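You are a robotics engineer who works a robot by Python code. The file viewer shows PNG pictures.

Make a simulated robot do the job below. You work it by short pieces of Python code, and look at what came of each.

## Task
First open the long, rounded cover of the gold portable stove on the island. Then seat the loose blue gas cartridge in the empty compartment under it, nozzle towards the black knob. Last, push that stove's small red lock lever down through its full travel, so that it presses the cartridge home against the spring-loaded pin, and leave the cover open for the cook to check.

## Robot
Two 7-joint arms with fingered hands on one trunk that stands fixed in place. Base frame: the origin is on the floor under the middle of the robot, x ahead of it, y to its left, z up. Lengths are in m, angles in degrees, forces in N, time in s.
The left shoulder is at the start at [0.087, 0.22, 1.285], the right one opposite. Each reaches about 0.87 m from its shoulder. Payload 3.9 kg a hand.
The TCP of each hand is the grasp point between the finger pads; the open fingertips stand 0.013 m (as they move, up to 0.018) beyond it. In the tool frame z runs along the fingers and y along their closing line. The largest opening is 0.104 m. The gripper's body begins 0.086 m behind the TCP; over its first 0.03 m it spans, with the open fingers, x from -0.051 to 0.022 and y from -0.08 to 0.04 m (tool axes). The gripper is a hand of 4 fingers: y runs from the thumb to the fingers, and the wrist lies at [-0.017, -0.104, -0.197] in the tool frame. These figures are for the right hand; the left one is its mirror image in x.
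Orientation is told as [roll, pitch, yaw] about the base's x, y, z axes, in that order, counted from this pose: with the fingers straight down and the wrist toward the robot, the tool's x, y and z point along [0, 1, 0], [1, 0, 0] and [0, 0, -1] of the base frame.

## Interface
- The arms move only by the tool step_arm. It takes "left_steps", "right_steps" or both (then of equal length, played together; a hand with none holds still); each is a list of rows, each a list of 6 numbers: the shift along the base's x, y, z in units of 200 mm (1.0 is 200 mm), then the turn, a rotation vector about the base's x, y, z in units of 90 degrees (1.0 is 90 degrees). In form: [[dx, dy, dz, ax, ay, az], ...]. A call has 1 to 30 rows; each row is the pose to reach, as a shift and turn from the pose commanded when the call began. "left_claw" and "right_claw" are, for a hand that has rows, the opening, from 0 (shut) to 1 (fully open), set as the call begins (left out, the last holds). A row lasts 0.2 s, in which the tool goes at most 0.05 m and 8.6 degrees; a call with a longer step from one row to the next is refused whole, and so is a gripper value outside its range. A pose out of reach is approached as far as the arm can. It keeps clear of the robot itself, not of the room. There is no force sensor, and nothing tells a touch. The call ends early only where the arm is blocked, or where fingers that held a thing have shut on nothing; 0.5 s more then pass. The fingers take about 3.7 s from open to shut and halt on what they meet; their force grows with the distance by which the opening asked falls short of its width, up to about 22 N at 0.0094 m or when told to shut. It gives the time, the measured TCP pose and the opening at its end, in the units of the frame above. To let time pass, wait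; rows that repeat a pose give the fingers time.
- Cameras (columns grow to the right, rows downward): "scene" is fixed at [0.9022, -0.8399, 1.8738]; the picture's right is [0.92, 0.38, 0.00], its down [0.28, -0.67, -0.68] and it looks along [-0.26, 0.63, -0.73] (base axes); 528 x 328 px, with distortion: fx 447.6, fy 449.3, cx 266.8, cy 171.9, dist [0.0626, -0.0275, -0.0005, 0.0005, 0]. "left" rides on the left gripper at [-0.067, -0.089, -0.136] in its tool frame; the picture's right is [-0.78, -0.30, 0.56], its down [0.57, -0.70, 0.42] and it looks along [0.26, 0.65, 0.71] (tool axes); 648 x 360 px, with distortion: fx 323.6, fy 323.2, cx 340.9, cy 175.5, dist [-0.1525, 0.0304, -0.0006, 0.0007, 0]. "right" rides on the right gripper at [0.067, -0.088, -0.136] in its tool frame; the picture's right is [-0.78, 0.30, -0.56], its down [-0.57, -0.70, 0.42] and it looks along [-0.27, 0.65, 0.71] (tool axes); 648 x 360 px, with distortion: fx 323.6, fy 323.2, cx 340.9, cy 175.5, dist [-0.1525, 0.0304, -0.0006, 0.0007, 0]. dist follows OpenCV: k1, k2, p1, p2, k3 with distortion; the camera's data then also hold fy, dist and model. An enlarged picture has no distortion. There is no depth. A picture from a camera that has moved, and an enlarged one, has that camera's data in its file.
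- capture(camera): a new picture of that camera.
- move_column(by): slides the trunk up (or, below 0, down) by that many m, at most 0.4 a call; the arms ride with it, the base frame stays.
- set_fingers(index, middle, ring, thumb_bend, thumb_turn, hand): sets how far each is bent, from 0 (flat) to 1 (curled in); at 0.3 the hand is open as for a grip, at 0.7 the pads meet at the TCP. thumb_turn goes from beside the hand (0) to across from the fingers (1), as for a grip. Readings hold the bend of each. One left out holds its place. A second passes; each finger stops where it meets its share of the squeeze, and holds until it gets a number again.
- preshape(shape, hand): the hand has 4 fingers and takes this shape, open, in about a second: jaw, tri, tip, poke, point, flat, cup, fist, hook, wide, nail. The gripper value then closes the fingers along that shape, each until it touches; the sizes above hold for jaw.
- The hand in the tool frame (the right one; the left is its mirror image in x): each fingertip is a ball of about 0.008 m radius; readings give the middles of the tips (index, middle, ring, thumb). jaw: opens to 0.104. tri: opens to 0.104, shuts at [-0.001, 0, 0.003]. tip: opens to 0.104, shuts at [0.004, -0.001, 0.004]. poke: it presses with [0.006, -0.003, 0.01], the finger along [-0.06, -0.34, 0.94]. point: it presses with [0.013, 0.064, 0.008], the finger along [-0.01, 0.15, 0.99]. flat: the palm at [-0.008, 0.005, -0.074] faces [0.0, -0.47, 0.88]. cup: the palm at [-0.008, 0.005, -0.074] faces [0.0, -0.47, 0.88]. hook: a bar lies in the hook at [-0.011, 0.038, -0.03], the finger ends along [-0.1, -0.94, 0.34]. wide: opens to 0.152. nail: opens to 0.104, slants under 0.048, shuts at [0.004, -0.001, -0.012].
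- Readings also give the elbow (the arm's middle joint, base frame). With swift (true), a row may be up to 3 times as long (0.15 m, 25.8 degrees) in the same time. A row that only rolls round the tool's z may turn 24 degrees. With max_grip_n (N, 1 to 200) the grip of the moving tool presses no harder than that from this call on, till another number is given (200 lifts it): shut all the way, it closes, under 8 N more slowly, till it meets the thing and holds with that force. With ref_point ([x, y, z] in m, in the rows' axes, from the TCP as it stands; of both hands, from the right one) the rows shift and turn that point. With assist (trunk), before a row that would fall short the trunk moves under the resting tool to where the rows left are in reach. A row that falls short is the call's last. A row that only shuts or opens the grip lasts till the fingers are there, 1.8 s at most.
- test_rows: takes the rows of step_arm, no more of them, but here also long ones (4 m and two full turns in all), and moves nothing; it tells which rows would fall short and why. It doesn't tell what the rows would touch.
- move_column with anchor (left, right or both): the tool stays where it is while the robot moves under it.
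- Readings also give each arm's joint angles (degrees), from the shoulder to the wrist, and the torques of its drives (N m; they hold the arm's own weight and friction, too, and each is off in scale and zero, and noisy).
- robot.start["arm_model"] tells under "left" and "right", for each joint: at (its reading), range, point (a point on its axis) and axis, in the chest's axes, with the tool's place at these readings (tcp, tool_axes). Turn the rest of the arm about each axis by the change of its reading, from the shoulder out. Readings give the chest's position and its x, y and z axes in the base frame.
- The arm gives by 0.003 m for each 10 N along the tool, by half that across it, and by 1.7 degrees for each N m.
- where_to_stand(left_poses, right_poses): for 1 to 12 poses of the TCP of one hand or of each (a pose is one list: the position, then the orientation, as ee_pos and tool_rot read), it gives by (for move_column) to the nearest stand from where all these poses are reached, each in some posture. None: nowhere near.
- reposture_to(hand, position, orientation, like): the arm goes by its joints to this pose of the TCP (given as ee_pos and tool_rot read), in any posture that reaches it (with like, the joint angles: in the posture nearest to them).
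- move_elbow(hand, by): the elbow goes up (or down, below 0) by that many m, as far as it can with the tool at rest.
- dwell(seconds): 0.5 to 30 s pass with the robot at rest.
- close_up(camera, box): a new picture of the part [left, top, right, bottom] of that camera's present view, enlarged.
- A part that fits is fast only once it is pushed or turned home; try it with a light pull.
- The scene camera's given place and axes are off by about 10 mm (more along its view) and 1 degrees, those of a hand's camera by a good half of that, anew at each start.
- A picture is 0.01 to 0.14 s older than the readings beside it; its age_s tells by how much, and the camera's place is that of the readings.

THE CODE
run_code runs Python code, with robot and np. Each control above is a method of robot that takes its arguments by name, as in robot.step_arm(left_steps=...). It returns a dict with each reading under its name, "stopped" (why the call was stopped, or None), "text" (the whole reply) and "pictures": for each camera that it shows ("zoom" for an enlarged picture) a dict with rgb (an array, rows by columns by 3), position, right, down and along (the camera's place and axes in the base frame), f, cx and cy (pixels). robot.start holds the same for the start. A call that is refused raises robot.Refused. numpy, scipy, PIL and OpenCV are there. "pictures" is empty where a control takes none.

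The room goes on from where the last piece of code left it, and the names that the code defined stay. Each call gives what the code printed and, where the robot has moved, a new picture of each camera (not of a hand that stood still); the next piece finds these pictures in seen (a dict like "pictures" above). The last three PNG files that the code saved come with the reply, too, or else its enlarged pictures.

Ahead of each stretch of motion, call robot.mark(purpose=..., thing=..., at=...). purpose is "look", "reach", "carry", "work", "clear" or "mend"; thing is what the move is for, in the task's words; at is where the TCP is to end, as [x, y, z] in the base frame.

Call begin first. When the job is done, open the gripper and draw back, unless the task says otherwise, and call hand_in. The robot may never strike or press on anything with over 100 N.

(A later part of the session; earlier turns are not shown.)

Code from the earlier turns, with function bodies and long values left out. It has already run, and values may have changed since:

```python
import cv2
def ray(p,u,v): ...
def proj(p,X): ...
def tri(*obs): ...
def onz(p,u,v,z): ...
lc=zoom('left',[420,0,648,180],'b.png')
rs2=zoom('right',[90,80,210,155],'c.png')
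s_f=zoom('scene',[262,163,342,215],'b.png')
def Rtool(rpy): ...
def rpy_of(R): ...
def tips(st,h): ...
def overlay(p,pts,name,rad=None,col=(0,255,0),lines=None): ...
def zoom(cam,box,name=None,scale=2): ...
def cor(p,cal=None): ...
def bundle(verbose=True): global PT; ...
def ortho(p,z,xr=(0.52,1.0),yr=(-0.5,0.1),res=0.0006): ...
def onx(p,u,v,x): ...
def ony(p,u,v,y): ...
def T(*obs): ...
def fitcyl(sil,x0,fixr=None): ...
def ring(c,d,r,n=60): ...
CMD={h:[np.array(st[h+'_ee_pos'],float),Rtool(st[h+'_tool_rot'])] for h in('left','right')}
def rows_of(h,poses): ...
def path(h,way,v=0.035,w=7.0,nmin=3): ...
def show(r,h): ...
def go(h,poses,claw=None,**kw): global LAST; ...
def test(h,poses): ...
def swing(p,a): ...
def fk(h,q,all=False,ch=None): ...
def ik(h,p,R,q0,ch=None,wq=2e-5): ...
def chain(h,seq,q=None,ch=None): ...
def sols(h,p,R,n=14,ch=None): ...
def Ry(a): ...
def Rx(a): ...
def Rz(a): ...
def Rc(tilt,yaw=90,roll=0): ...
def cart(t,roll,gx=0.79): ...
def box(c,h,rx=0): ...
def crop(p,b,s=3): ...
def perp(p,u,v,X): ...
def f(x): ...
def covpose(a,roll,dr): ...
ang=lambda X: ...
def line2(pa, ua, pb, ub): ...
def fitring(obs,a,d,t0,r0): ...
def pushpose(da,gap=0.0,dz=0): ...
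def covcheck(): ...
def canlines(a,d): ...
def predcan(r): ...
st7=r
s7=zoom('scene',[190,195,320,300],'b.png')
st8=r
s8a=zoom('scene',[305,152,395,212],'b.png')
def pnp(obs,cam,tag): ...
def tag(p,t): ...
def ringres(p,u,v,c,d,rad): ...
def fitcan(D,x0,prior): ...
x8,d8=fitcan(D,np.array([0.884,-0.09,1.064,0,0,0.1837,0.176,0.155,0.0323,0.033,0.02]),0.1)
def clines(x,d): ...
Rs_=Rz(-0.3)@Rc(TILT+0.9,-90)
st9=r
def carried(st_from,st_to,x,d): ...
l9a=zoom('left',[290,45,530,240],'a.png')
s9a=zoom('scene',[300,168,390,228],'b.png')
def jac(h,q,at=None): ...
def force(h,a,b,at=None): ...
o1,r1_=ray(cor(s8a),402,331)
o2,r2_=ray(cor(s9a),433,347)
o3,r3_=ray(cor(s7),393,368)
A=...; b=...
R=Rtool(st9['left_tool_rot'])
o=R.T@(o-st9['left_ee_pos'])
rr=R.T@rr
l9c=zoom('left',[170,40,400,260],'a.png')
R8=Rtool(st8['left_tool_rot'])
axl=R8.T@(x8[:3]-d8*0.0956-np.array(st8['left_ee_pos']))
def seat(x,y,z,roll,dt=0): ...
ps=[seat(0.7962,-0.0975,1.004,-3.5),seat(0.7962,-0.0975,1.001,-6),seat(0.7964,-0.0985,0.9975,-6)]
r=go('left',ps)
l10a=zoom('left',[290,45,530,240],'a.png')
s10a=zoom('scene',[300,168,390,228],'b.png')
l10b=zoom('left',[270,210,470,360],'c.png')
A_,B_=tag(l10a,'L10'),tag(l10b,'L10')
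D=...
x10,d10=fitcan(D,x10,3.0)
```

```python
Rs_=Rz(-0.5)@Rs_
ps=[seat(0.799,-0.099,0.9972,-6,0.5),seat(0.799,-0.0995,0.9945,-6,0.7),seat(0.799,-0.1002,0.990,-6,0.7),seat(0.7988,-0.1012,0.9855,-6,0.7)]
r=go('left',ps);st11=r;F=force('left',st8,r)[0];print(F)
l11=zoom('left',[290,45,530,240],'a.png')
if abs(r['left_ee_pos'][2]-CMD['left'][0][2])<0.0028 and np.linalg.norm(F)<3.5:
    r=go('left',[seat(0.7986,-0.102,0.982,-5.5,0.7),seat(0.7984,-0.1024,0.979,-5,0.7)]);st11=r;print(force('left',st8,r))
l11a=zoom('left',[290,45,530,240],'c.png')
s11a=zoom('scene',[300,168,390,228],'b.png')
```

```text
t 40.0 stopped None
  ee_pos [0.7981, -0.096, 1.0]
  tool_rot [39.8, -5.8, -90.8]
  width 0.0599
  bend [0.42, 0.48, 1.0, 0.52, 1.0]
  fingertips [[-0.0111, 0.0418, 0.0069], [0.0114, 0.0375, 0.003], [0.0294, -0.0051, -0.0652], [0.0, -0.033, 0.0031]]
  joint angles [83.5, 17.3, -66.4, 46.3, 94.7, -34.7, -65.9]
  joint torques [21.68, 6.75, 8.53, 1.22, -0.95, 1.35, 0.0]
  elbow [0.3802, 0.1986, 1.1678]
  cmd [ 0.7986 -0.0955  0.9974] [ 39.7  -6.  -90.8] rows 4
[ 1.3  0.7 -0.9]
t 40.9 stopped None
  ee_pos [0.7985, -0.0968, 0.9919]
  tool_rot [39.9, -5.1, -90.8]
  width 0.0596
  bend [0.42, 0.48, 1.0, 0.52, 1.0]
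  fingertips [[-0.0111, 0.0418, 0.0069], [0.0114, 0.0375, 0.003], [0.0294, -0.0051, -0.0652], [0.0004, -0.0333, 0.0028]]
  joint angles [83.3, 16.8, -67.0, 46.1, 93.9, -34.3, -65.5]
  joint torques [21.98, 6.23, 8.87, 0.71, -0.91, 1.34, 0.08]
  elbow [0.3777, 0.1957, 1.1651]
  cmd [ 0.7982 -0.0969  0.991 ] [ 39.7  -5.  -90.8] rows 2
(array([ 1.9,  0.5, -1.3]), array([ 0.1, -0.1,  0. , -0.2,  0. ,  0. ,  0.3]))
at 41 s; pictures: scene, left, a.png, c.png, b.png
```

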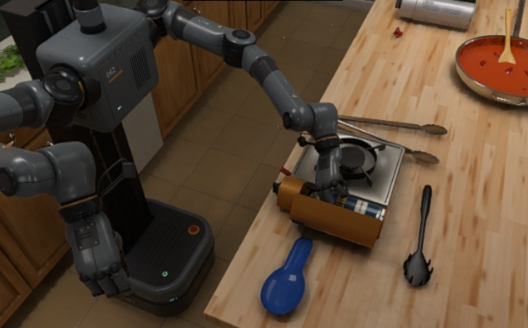

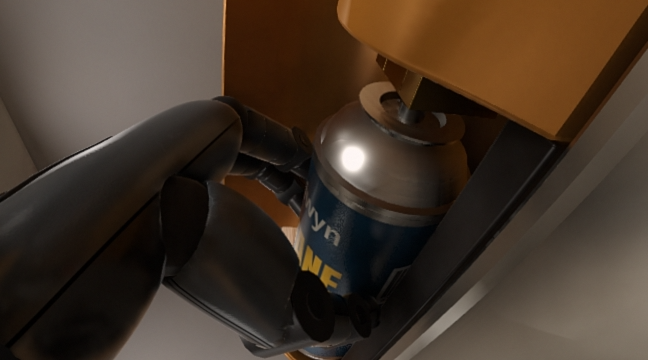

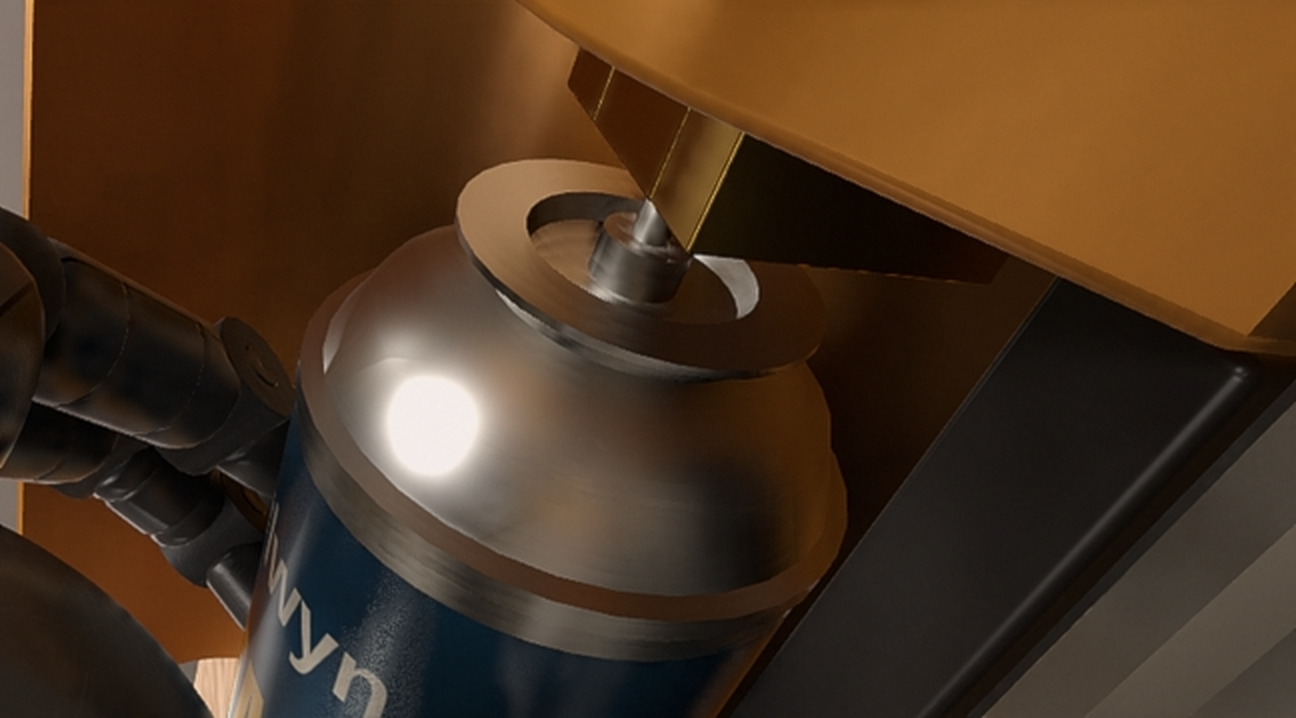

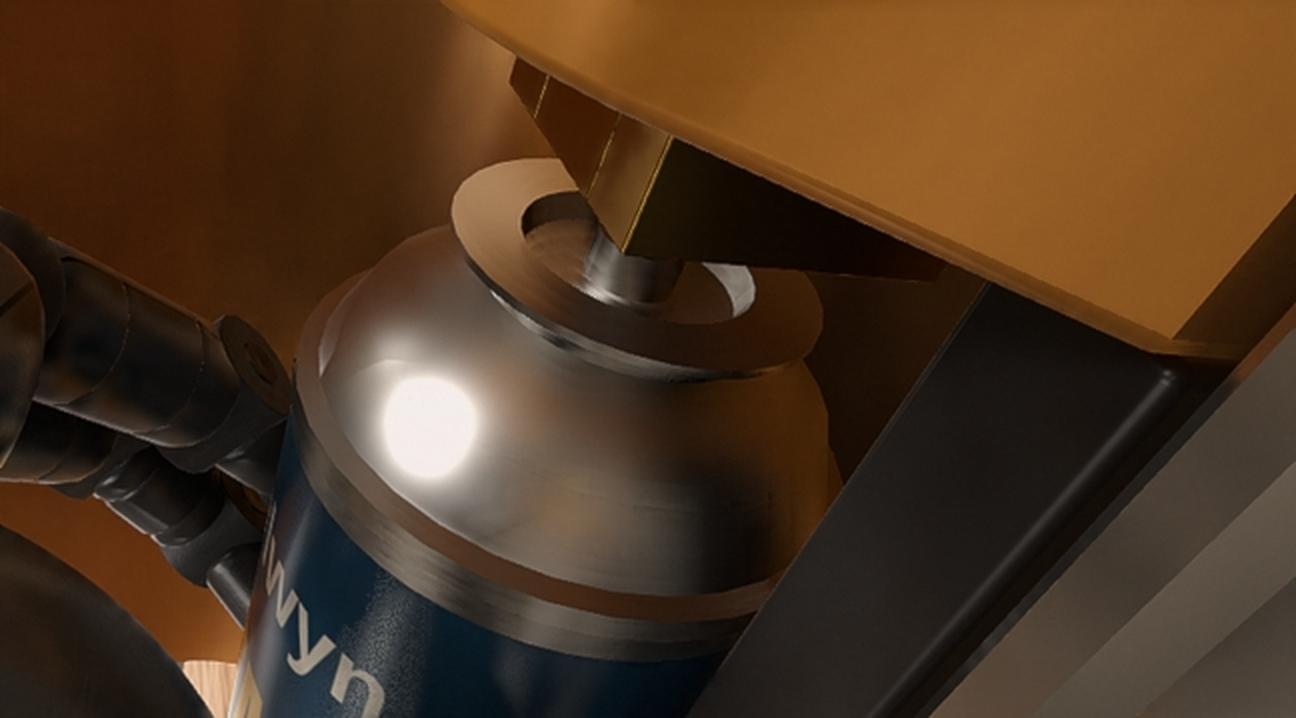

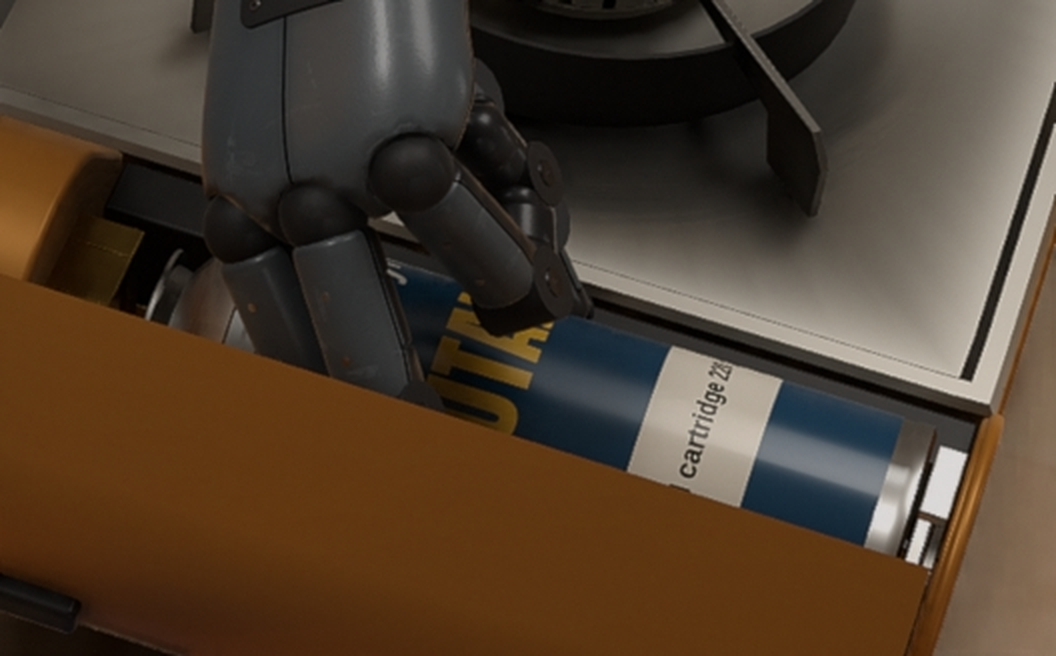

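```python
r=go('left',[seat(0.798,-0.1026,0.9772,-4,0.7)]);print(force('left',st8,r))
robot.mark(purpose='clear',thing='blue gas cartridge',at=[0.75,-0.06,1.085])
r=go('left',[seat(0.798,-0.1026,0.9772,-4,0.7)],claw=0.66);print(force('left',st8,r));print(tips(r,'left'));st12=r
l12a=zoom('left',[290,45,530,240],'a.png')
s12a=zoom('scene',[300,168,390,228],'b.png')
```

```text
t 41.6 stopped None
  ee_pos [0.7964, -0.0983, 0.9919]
  tool_rot [39.8, -4.0, -90.8]
  width 0.0586
  bend [0.43, 0.48, 1.0, 0.52, 1.0]
  fingertips [[-0.0111, 0.0418, 0.0069], [0.0103, 0.0355, 0.0042], [0.0294, -0.0051, -0.0652], [0.0004, -0.0333, 0.0028]]
  joint angles [83.7, 16.3, -67.6, 45.5, 93.4, -34.9, -65.2]
  joint torques [21.42, 5.33, 8.59, 0.42, -0.89, 1.33, 0.06]
  elbow [0.3796, 0.1919, 1.1661]
  cmd [ 0.7978 -0.0973  0.9893] [ 39.7  -4.  -90.8] rows 1
(array([0.5, 1.4, 0.3]), array([ 0.2, -0.5,  0.1, -0.5, -0. , -0. ,  0.2]))
t 43.6 stopped None
  ee_pos [0.7965, -0.0984, 0.9919]
  tool_rot [39.9, -3.8, -90.7]
  width 0.0717
  bend [0.42, 0.43, 1.0, 0.44, 0.99]
  fingertips [[-0.0109, 0.0428, 0.0047], [0.0114, 0.042, 0.0037], [0.03, -0.0059, -0.061], [0.0002, -0.0433, 0.0016]]
  joint angles [83.7, 16.0, -67.4, 45.0, 93.5, -34.9, -65.6]
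  joint torques [18.91, 5.92, 7.61, 0.53, -0.64, 0.66, 0.17]
  elbow [0.3811, 0.1935, 1.1659]
  cmd [ 0.7978 -0.0973  0.9893] [ 39.7  -4.  -90.8] rows 1
(array([2.4, 0.4, 2.6]), array([-0.2,  0.3,  0. , -0.2,  0.2,  0.2,  0.5]))
[[ 0.79062279 -0.14173967  0.98416234]
 [ 0.80710985 -0.14014389  0.99914768]
 [ 0.78051312 -0.08794011  1.05740435]
 [ 0.79820661 -0.05528567  0.98793358]]
at 44 s; pictures: scene, left, a.png, b.png
```

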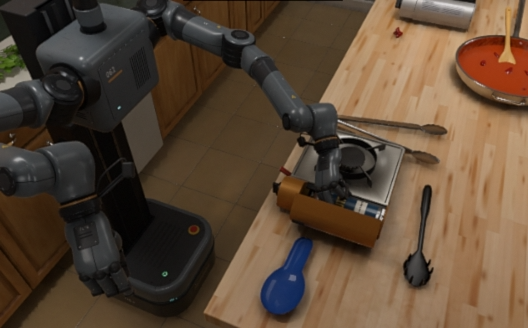

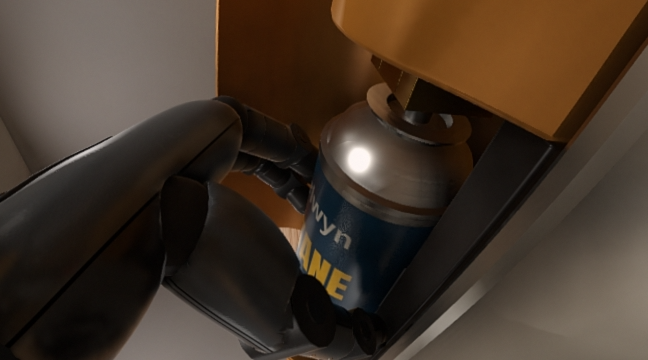

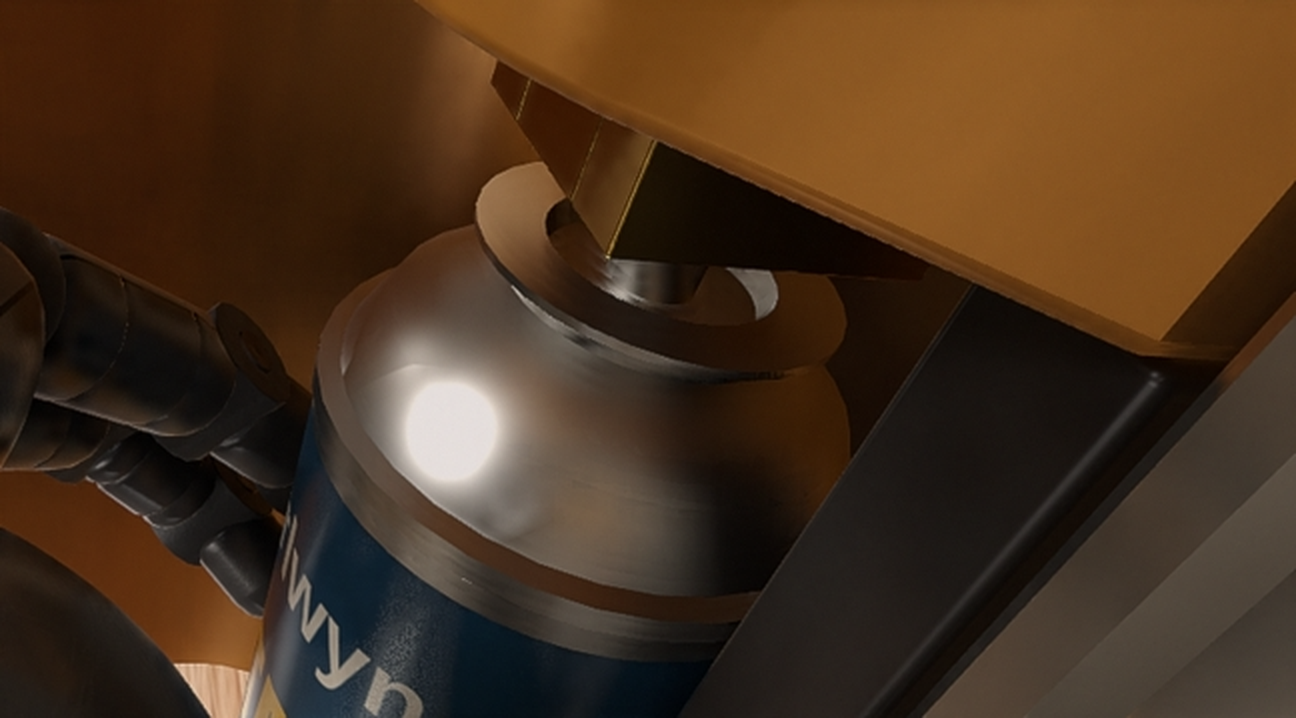

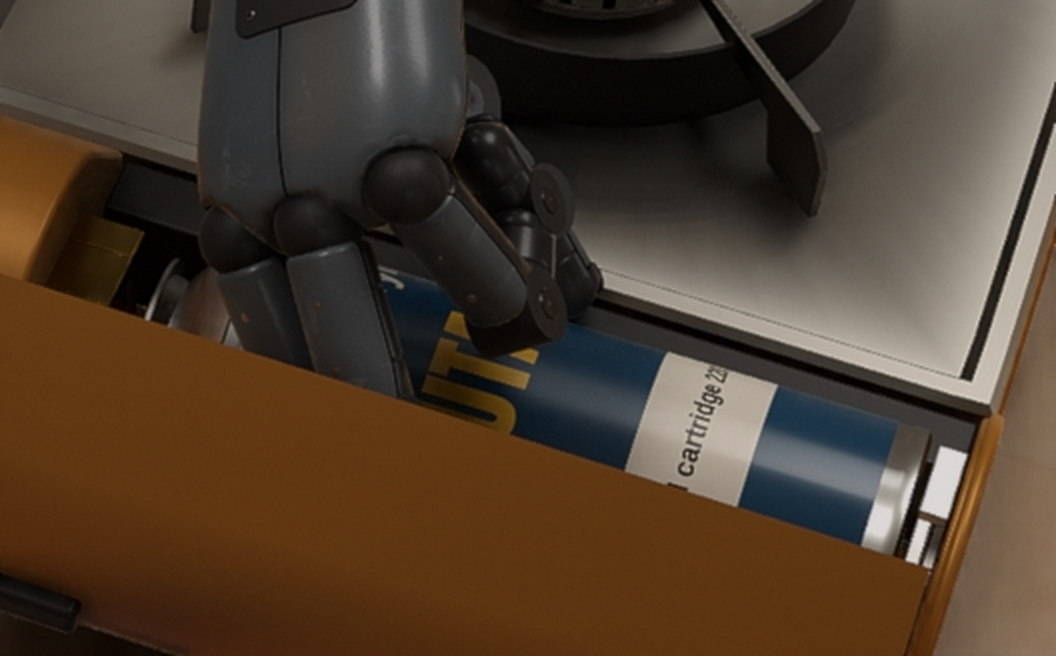

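```python
print('tipL',T((lc,886,657),(rs2,133,258),(s_f,274,42)))
print('tipR',T((lc,947,624),(rs2,231,321),(s_f,243,82)))
print('baseL',onx(lc,773,604,0.6365),onx(rs2,305,211,0.6365),T((lc,773,604),(rs2,305,211)))
print('baseR',onx(lc,828,575,0.6365),onx(rs2,390,262,0.6365),T((lc,828,575),(rs2,390,262)))
print('knob',onx(rs2,608,440,0.632),onx(rs2,880,540,0.632))
overlay(crop(lc,(720,520,1020,718),4),[],'a.png')
Rl=Rc(20,-15)
out=[seat(0.797,-0.1026,0.983,-5,0.7),seat(0.7965,-0.1015,0.988,-8.5,0.7),seat(0.796,-0.0995,0.994,-12,0.7),seat(0.794,-0.096,1.003,-13,0.7),seat(0.79,-0.090,1.017,-13,0.7),seat(0.783,-0.082,1.036,-12,0)]
chain('left',out+[([0.72,-0.05,1.085],Rc(32,-65,-6)),([0.615,-0.03,1.06],Rl),([0.61,-0.03,0.96],Rl)]);
test('left',out+[([0.72,-0.05,1.085],Rc(32,-65,-6)),([0.615,-0.03,1.06],Rl),([0.61,-0.03,0.96],Rl)])
```

```text
tipL (array([ 0.6061, -0.0282,  0.9856]), [0.0008, 0.0009, 0.0001])
tipR (array([ 0.6054, -0.0417,  0.9856]), [0.0013, 0.0005, 0.001])
baseL [ 0.6365 -0.0282  0.9712] [ 0.6365 -0.0275  0.9685] (array([ 0.6362, -0.0283,  0.9703]), [0.0007, 0.0007])
baseR [ 0.6365 -0.042   0.9688] [ 0.6365 -0.0407  0.9694] (array([ 0.6358, -0.0412,  0.9706]), [0.0, 0.0])
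knob [ 0.632  -0.0792  0.9674] [ 0.632  -0.1217  0.9862]
[ 0.797 -0.097  0.995] [ 40.  -5. -91.] [ 84.  17. -67.  46.  94. -35. -65.] 0.0 elbow [0.38 0.2  1.17]
[ 0.796 -0.095  1.   ] [ 40.  -8. -91.] [ 82.  19. -65.  49.  95. -33. -65.] 0.0 elbow [0.38 0.21 1.16]
[ 0.796 -0.093  1.005] [ 40. -12. -91.] [ 80.  21. -63.  52.  97. -32. -66.] 0.0 elbow [0.38 0.22 1.16]
[ 0.794 -0.089  1.014] [ 40. -13. -91.] [ 80.  23. -63.  54.  97. -32. -65.] 0.0 elbow [0.38 0.23 1.16]
[ 0.79  -0.083  1.028] [ 40. -13. -91.] [ 81.  25. -64.  58.  96. -32. -62.] 0.0 elbow [0.38 0.24 1.16]
[ 0.783 -0.075  1.047] [ 39. -12. -91.] [ 81.  28. -63.  62.  94. -35. -59.] 0.0 elbow [0.38 0.26 1.17]
[ 0.72  -0.05   1.085] [ 27. -19. -68.] [ 69.  36. -53.  90.  54. -45.  -4.] 0.0 elbow [0.36 0.31 1.13]
[ 0.615 -0.03   1.06 ] [  5. -19. -16.] [ 55.  29. -50. 111.  16. -85.  55.] 0.0 elbow [0.34 0.3  1.06]
[ 0.61 -0.03  0.96] [  5. -19. -16.] [ 46.  30. -57. 108.   5. -75.  60.] 0.0 elbow [0.31 0.31 1.02]
every row is in reach
left fingertips at the last pose, as now bent (base frame): [[0.647, -0.052, 0.97], [0.652, -0.03, 0.972], [0.591, 0.001, 1.019], [0.572, -0.019, 0.944]]
at 44 s; pictures: scene, a.png
```

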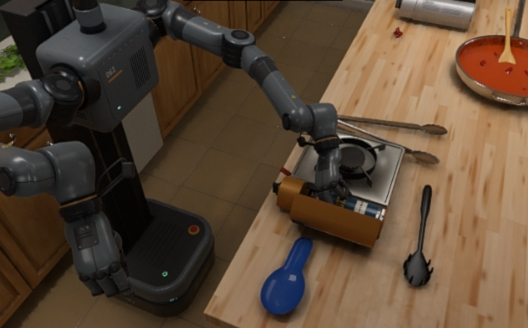

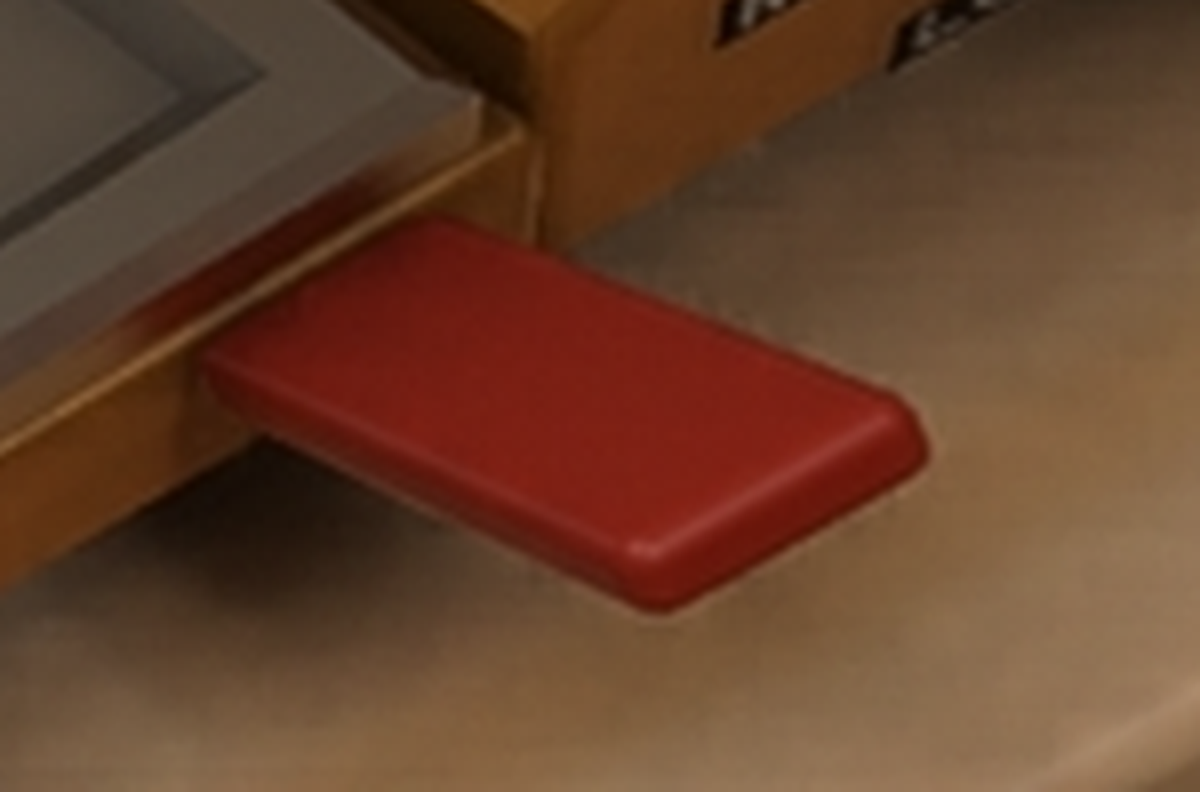

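```python
r=go('left',out);print(force('left',st12,r))
pt=np.array([-0.006,-0.003,0.01]);pre=np.array([0.614,-0.035,1.04])-Rl@pt
robot.mark(purpose='reach',thing='red lock lever',at=(np.array([0.613,-0.035,0.985])-Rl@pt).round(4).tolist())
if not r['stopped']:
    r=go('left',path('left',[([0.755,-0.055,1.082],Rc(35,-80,-9)),([0.67,-0.04,1.078],Rc(27,-45,-3)),(pre,Rl)],v=0.03))
    r=robot.preshape(shape='poke',hand='left');LAST=r;show(r,'left');print(tips(r,'left'))
st13=LAST
l13=zoom('left',[290,0,648,330],'a.png')
s13=zoom('scene',[245,130,400,235],'b.png')
```

```text
t 45.4 stopped None
  ee_pos [0.7822, -0.0744, 1.0494]
  tool_rot [39.2, -12.0, -91.1]
  width 0.0688
  bend [0.44, 0.43, 0.95, 0.43, 0.99]
  fingertips [[-0.0097, 0.0401, 0.0043], [0.0114, 0.042, 0.0037], [0.0304, -0.0069, -0.0552], [0.0002, -0.0433, 0.0016]]
  joint angles [82.4, 29.0, -65.1, 61.9, 96.4, -33.5, -59.3]
  joint torques [19.47, 5.68, 9.65, 0.27, -0.67, 0.83, 0.08]
  elbow [0.38, 0.2555, 1.1808]
  cmd [ 0.783  -0.0751  1.0473] [ 39.1 -12.  -90.8] rows 6
(array([ 0.9, -0.7, -2.2]), array([-0.6, -0.6,  1.5, -0.6,  0.3, -0.3, -0.9]))
t 48.5 stopped None
  ee_pos [0.6155, -0.0301, 1.0518]
  tool_rot [5.4, -19.4, -15.9]
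  width 0.069
  bend [0.44, 0.43, 0.95, 0.43, 0.99]
  fingertips [[-0.0108, 0.0422, 0.0042], [0.0114, 0.042, 0.0037], [0.03, -0.0065, -0.0536], [0.0002, -0.0433, 0.0016]]
  joint angles [70.0, 43.3, -66.7, 114.0, 26.2, -76.5, 71.6]
  joint torques [14.4, 3.8, 10.82, 0.47, -1.64, 0.13, 0.15]
  elbow [0.3501, 0.3419, 1.1438]
  cmd [ 0.6148 -0.03    1.0509] [  5.4 -19.3 -15.9] rows 13
t 50.1 stopped None
  ee_pos [0.6155, -0.0299, 1.0518]
  tool_rot [5.4, -19.4, -16.0]
  width 0.0002
  bend [0.7, 0.9, 0.92, 1.0, 0.93]
  fingertips [[-0.0067, 0.0038, 0.0037], [0.0116, -0.0032, -0.0393], [0.0301, -0.0066, -0.0498], [-0.013, 0.0011, -0.0354]]
  joint angles [70.0, 43.3, -66.7, 114.0, 26.2, -76.5, 71.5]
  joint torques [14.74, 3.71, 11.1, 0.48, -1.42, 0.27, 0.07]
  elbow [0.3501, 0.3419, 1.1438]
[[ 6.18580268e-01 -3.73600927e-02  1.04899305e+00]
 [ 6.01921267e-01 -1.78399459e-02  1.08867090e+00]
 [ 5.99749238e-01  9.15042081e-04  1.09904359e+00]
 [ 6.01149492e-01 -4.27146203e-02  1.08425333e+00]]
at 50 s; pictures: scene, left, a.png, b.png
```

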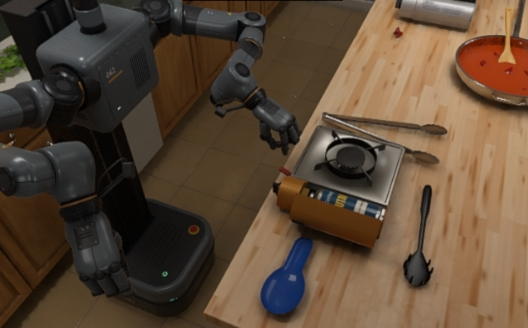

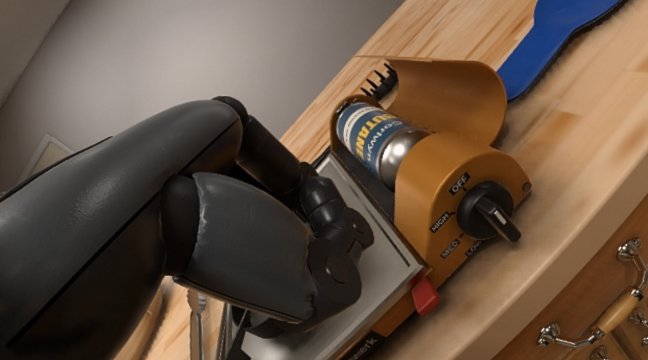

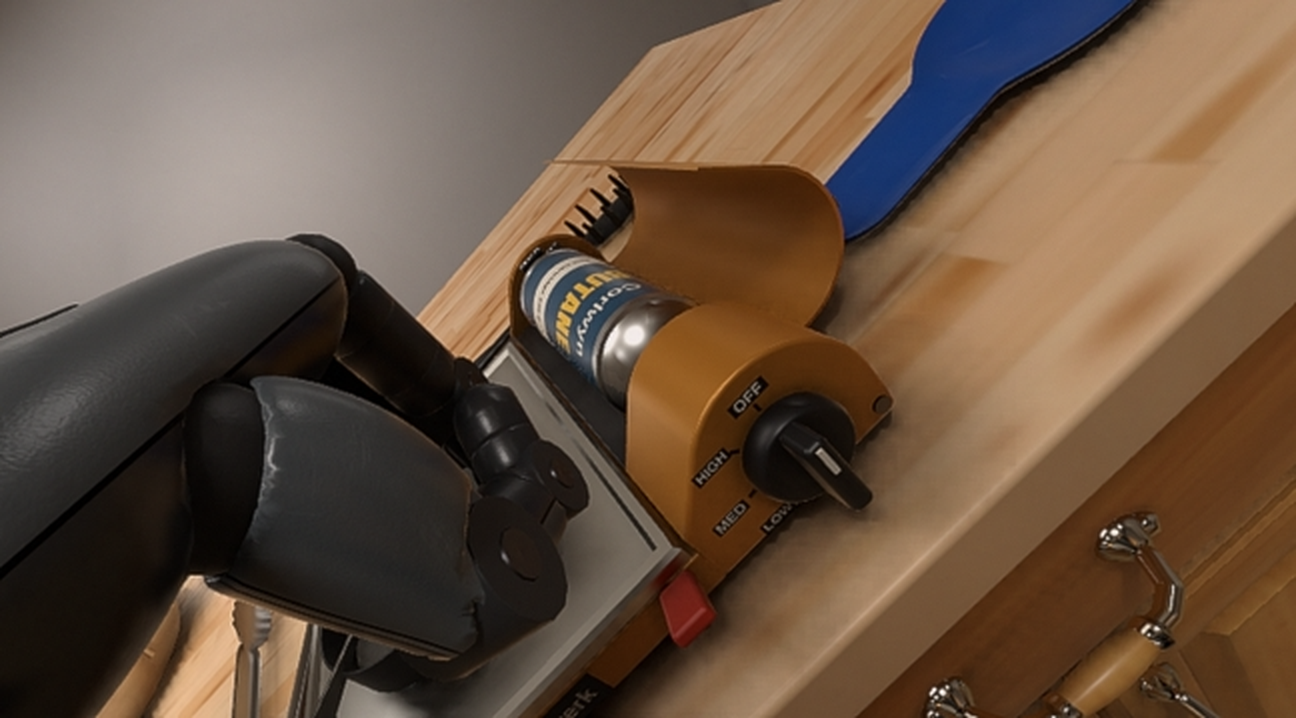

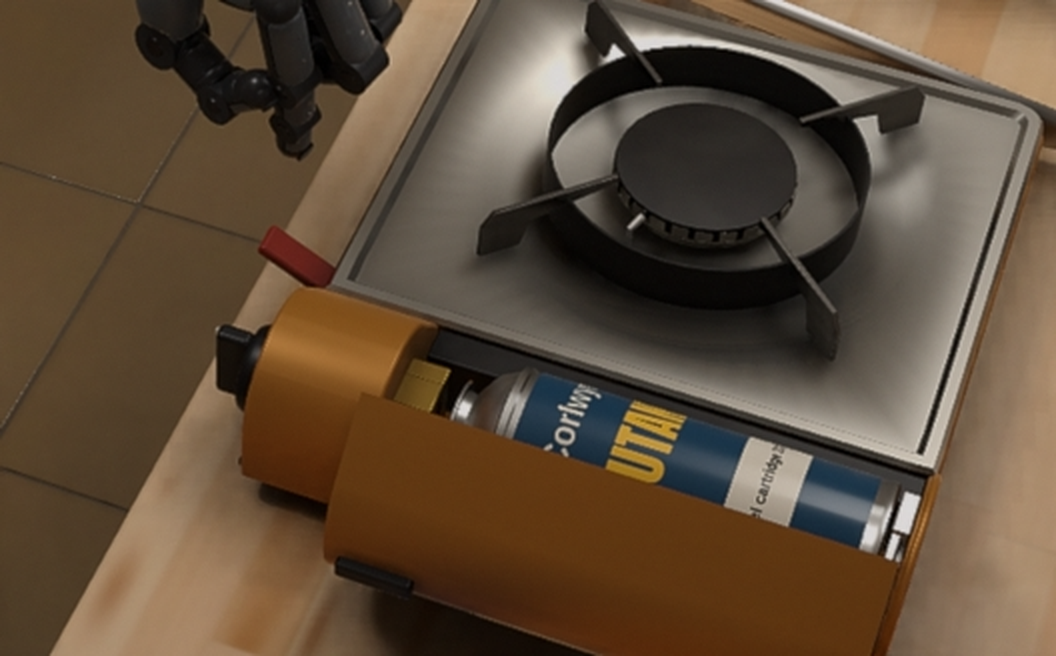

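```python
print('lever now',T((l13,676,640),(s13,273,226)),T((l13,711,609),(s13,259,247)))
s13a=zoom('scene',[300,168,390,228],'c.png')
bt=np.array([-0.0067,0.0038,0.0037])
def pk_(x,z,y=-0.035):return (np.array([x,y,z])-Rl@bt,Rl)
r=go('left',path('left',[pk_(0.6135,0.994)],v=0.018));st14=r;print(tips(r,'left')[0])
l14=zoom('left',[300,150,480,280],'a.png')
robot.mark(purpose='work',thing='red lock lever',at=pk_(0.611,0.965)[0].round(4).tolist())
r=go('left',[pk_(0.613,0.989),pk_(0.612,0.984),pk_(0.611,0.979),pk_(0.6105,0.975)]);print(tips(r,'left')[0],force('left',st14,r))
l15=zoom('left',[300,150,480,280],'b.png')
s15=zoom('scene',[245,130,400,235],'c.png')
```

```text
lever now (array([ 0.6054, -0.0281,  0.9863]), [0.0003, 0.0003]) (array([ 0.6045, -0.0427,  0.9864]), [0.0, 0.0])
t 51.4 stopped None
  ee_pos [0.611, -0.0278, 0.9988]
  tool_rot [5.3, -19.4, -15.9]
  width 0.0002
  bend [0.71, 0.93, 0.95, 1.0, 1.0]
  fingertips [[-0.0066, 0.0001, 0.0019], [0.0104, -0.0026, -0.0471], [0.0302, -0.008, -0.0543], [-0.0076, -0.0044, -0.0409]]
  joint angles [65.4, 42.8, -71.2, 113.3, 19.0, -73.3, 74.9]
  joint torques [14.16, 3.12, 10.77, 1.21, -1.46, 0.09, 0.06]
  elbow [0.3401, 0.3456, 1.1166]
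  cmd [ 0.6104 -0.0275  0.9968] [  5.4 -19.3 -15.9] rows 4
[ 0.61013751 -0.03420504  0.99647372]
t 52.6 stopped None
  ee_pos [0.605, -0.0277, 0.9803]
  tool_rot [5.2, -19.5, -15.7]
  width 0.0002
  bend [0.71, 0.93, 0.95, 1.0, 1.0]
  fingertips [[-0.0068, 0.0006, 0.0029], [0.0104, -0.0026, -0.0471], [0.0302, -0.008, -0.0543], [-0.0076, -0.0044, -0.0409]]
  joint angles [63.5, 42.3, -72.4, 113.0, 16.2, -72.5, 76.0]
  joint torques [12.83, 3.03, 9.17, 0.87, -1.12, 0.19, 0.12]
  elbow [0.3369, 0.3475, 1.1083]
  cmd [ 0.6074 -0.0275  0.9778] [  5.4 -19.3 -15.9] rows 4
[ 0.60490924 -0.03443592  0.97719692] (array([-1.4,  1.1,  2.8]), array([-0.2,  0.2, -0.7,  0.2, -0.3, -0.1,  0.5]))
at 53 s; pictures: scene, left, a.png, b.png, c.png
```

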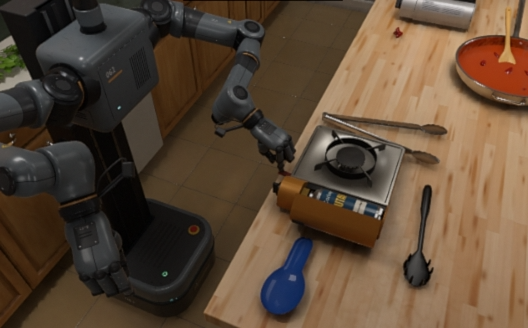

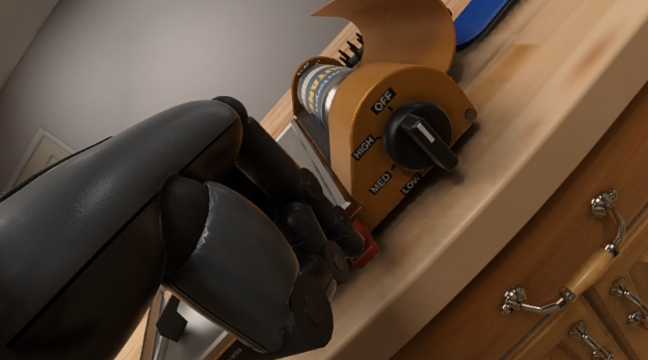

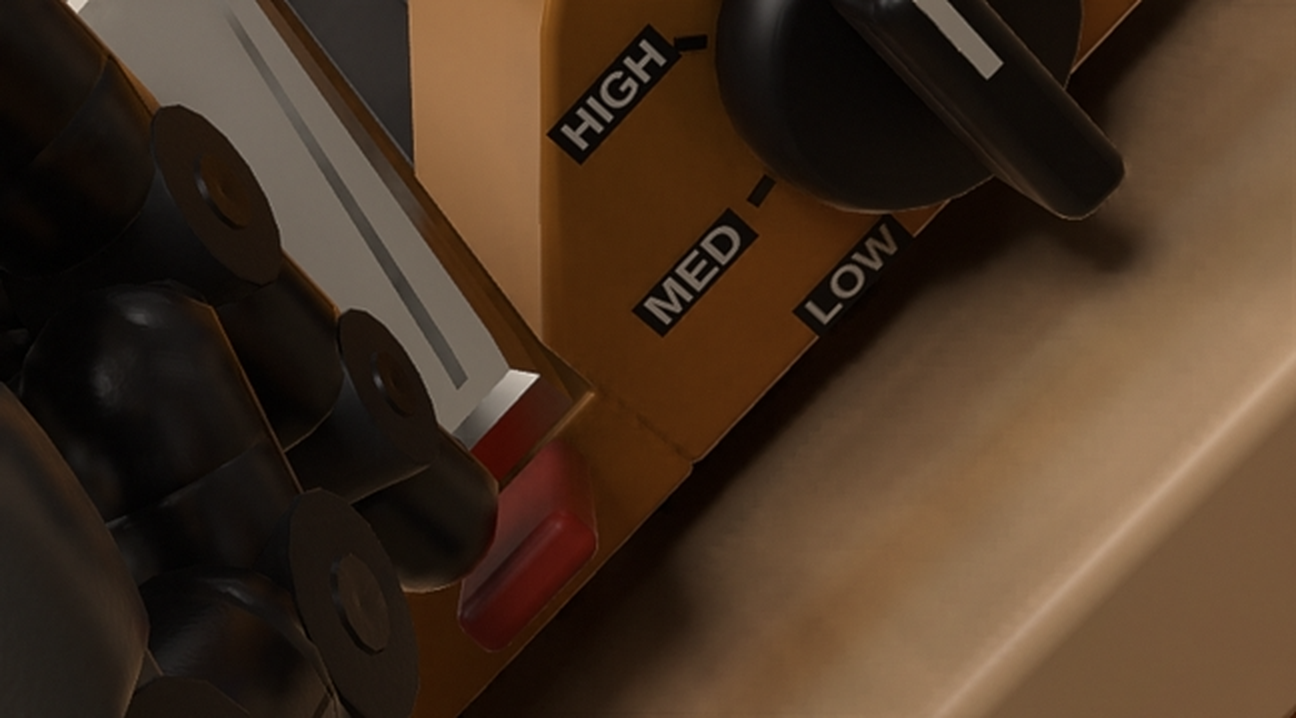

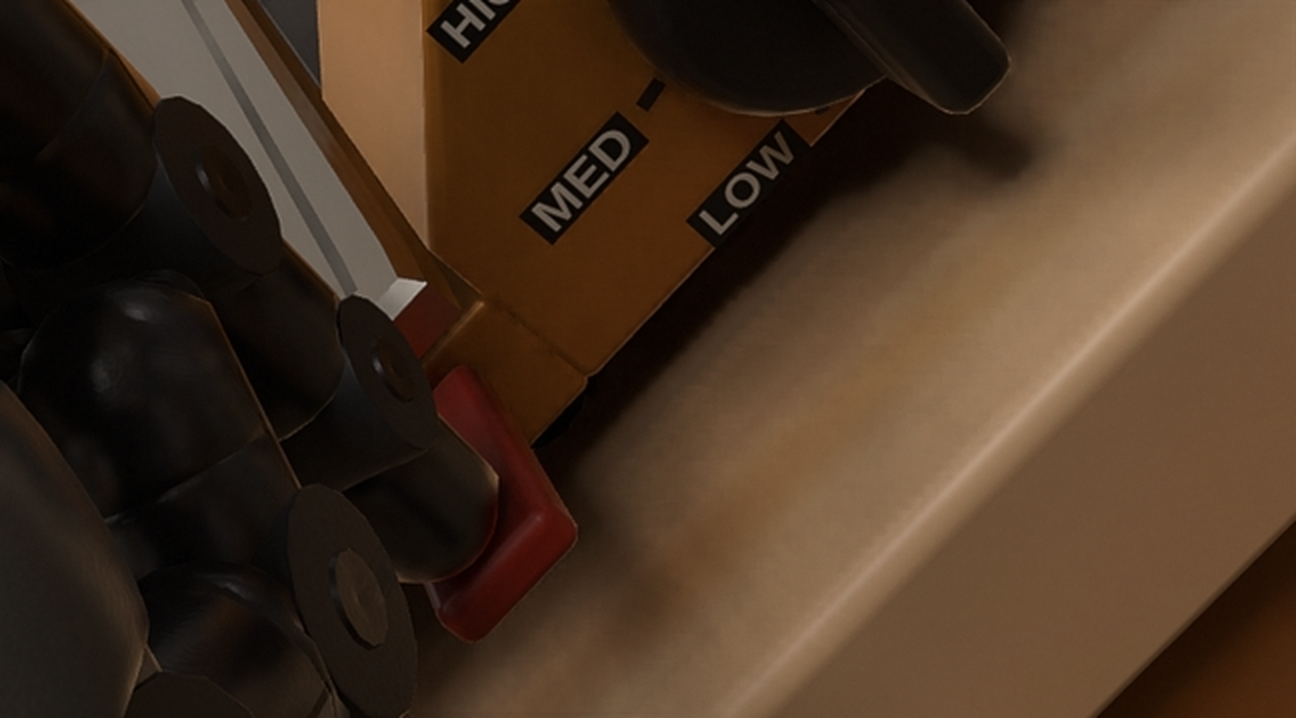

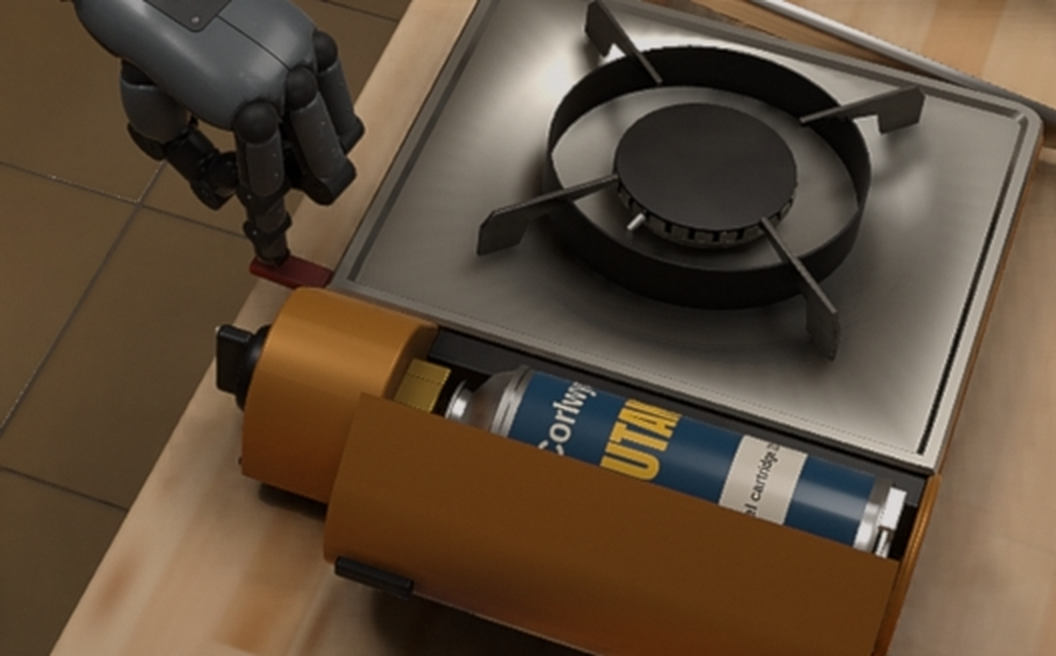

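```python
print('lever tip R',ony(l15,540,512,-0.0415))
bt=np.array([-0.0067,0.0004,0.0025])
r=go('left',[pk_(0.6085,0.971),pk_(0.6092,0.967),pk_(0.610,0.963)]);print(tips(r,'left')[0],force('left',st14,r))
l16=zoom('left',[300,150,480,280],'a.png')
s16=zoom('scene',[245,130,400,235],'b.png')
s16a=zoom('scene',[300,168,390,228],'c.png')
```

```text
lever tip R [ 0.6002 -0.0415  0.9732]
t 53.8 stopped None
  ee_pos [0.6085, -0.029, 0.9693]
  tool_rot [5.1, -19.5, -15.8]
  width 0.0002
  bend [0.72, 0.93, 0.95, 1.0, 1.0]
  fingertips [[-0.0071, -0.0004, 0.0026], [0.0104, -0.0026, -0.0471], [0.0302, -0.008, -0.0543], [-0.0071, -0.0028, -0.0397]]
  joint angles [62.6, 41.8, -73.0, 111.7, 14.8, -71.3, 76.4]
  joint torques [12.57, 3.48, 8.78, 0.45, -0.86, -0.11, 0.0]
  elbow [0.3361, 0.3441, 1.1035]
  cmd [ 0.6104 -0.0284  0.9658] [  5.4 -19.3 -15.9] rows 3
[ 0.60730911 -0.03577238  0.96613036] (array([-0.7, -0.3,  3.7]), array([ 0.2,  0.1, -0.4,  0. , -0.1,  0. , -0.1]))
at 54 s; pictures: scene, left, a.png, b.png, c.png
```

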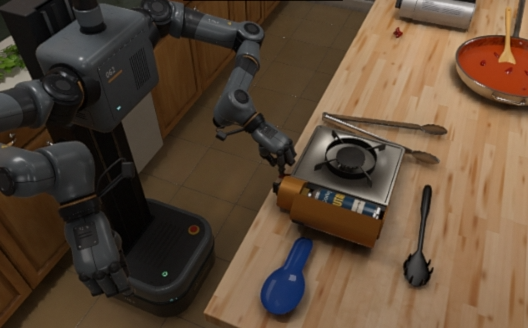

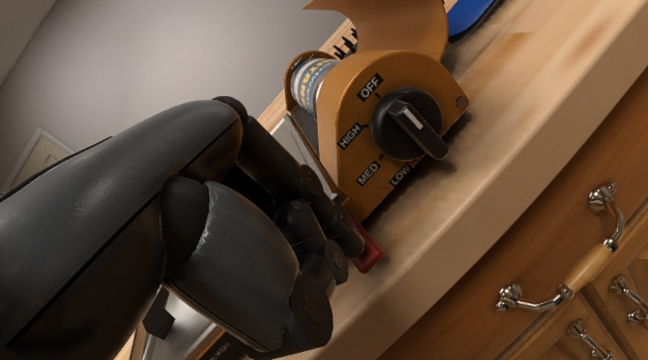

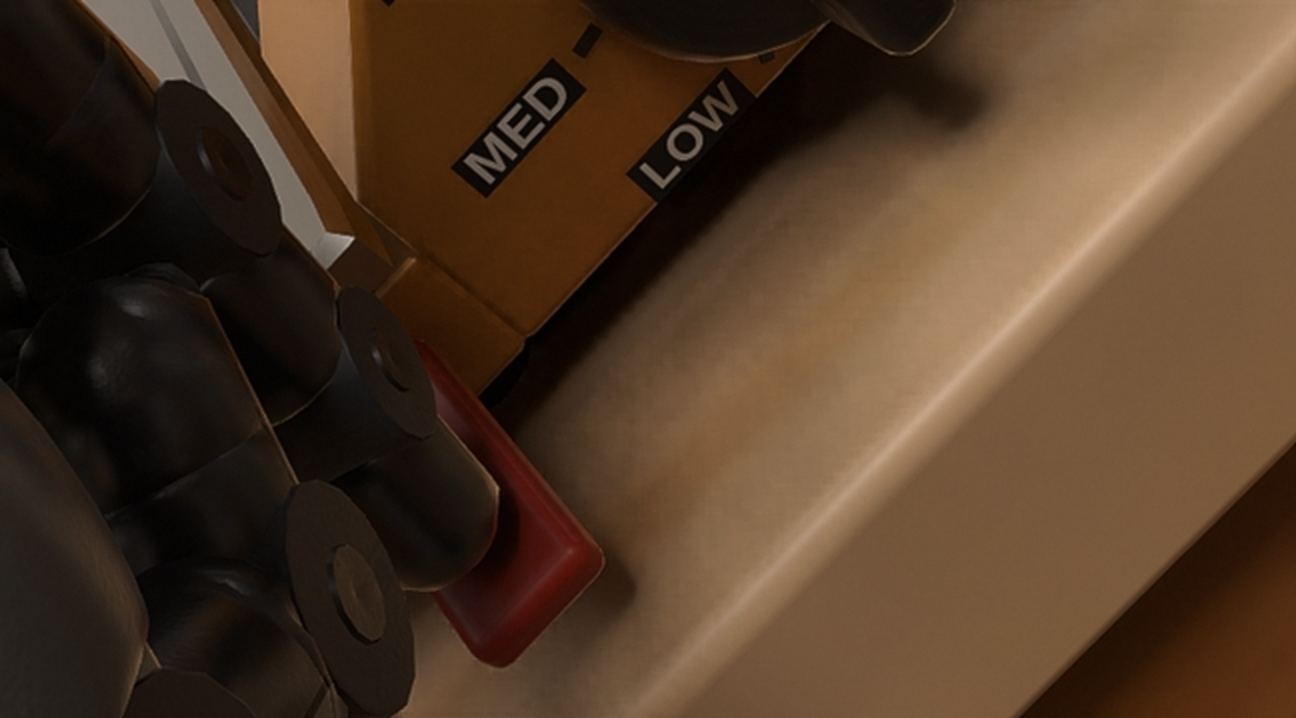

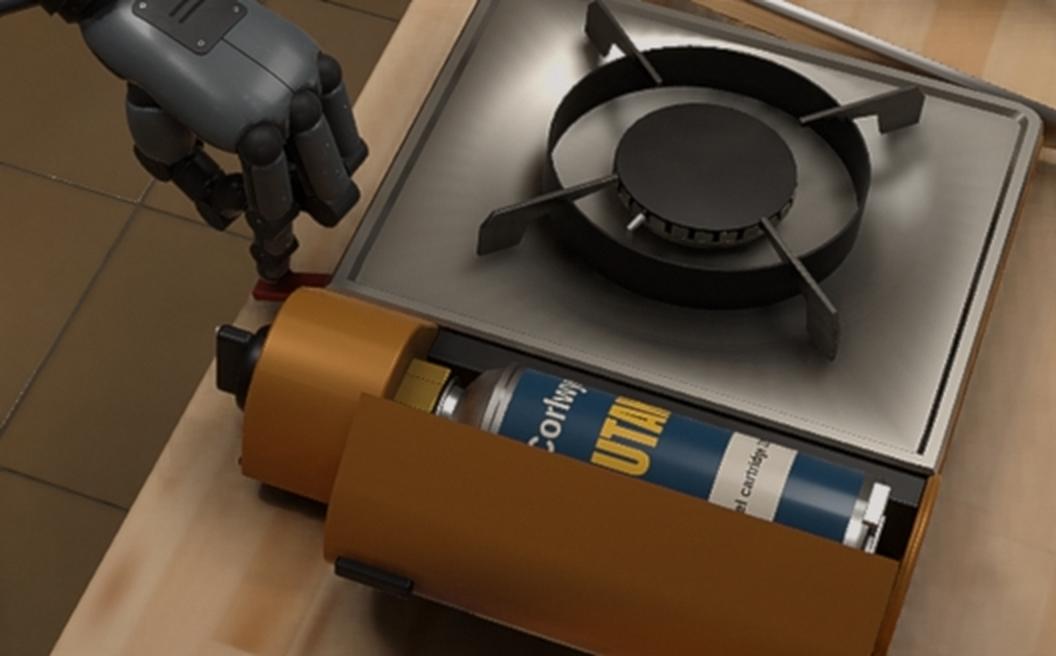

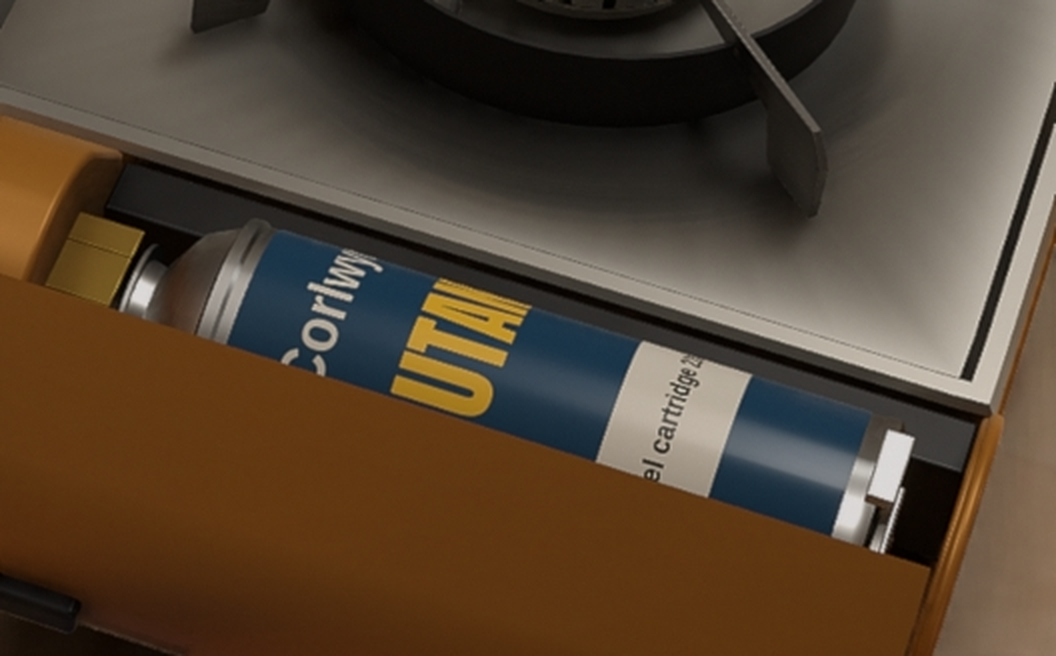

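```python
print('lever tip R',ony(l16,572,548,-0.0415),'pusher',onz(cor(s16a),886,430,1.0135),'flange',ony(s16a,130,275,-0.102))
r=go('left',[pk_(0.6108,0.960),pk_(0.6115,0.957)]);print(tips(r,'left')[0],force('left',st14,r))
l17=zoom('left',[300,150,480,280],'a.png')
s17=zoom('scene',[245,130,400,235],'b.png')
s17a=zoom('scene',[300,168,390,228],'c.png')
```

```text
lever tip R [ 0.6004 -0.0415  0.9587] pusher [ 0.8817 -0.0924  1.0135] flange [ 0.7083 -0.102   0.9986]
t 54.8 stopped None
  ee_pos [0.6087, -0.0273, 0.969]
  tool_rot [5.1, -20.0, -15.8]
  width 0.0002
  bend [0.71, 0.93, 0.95, 1.0, 1.0]
  fingertips [[-0.0075, -0.0012, 0.0038], [0.0104, -0.0026, -0.0471], [0.0302, -0.008, -0.0543], [-0.0074, -0.0041, -0.0397]]
  joint angles [62.3, 41.6, -73.1, 111.4, 14.2, -70.8, 76.5]
  joint torques [9.31, 4.07, 5.58, -0.3, 0.47, -0.12, -0.09]
  elbow [0.3374, 0.3453, 1.1005]
  cmd [ 0.6119 -0.0284  0.9598] [  5.4 -19.3 -15.9] rows 2
[ 0.60713796 -0.03427056  0.96440638] (array([-1.2,  0.5, 11. ]), array([ 0.5,  0.9, -0.3,  0.2,  0.1,  0.3, -0.5]))
at 55 s; pictures: scene, a.png, b.png, c.png
```

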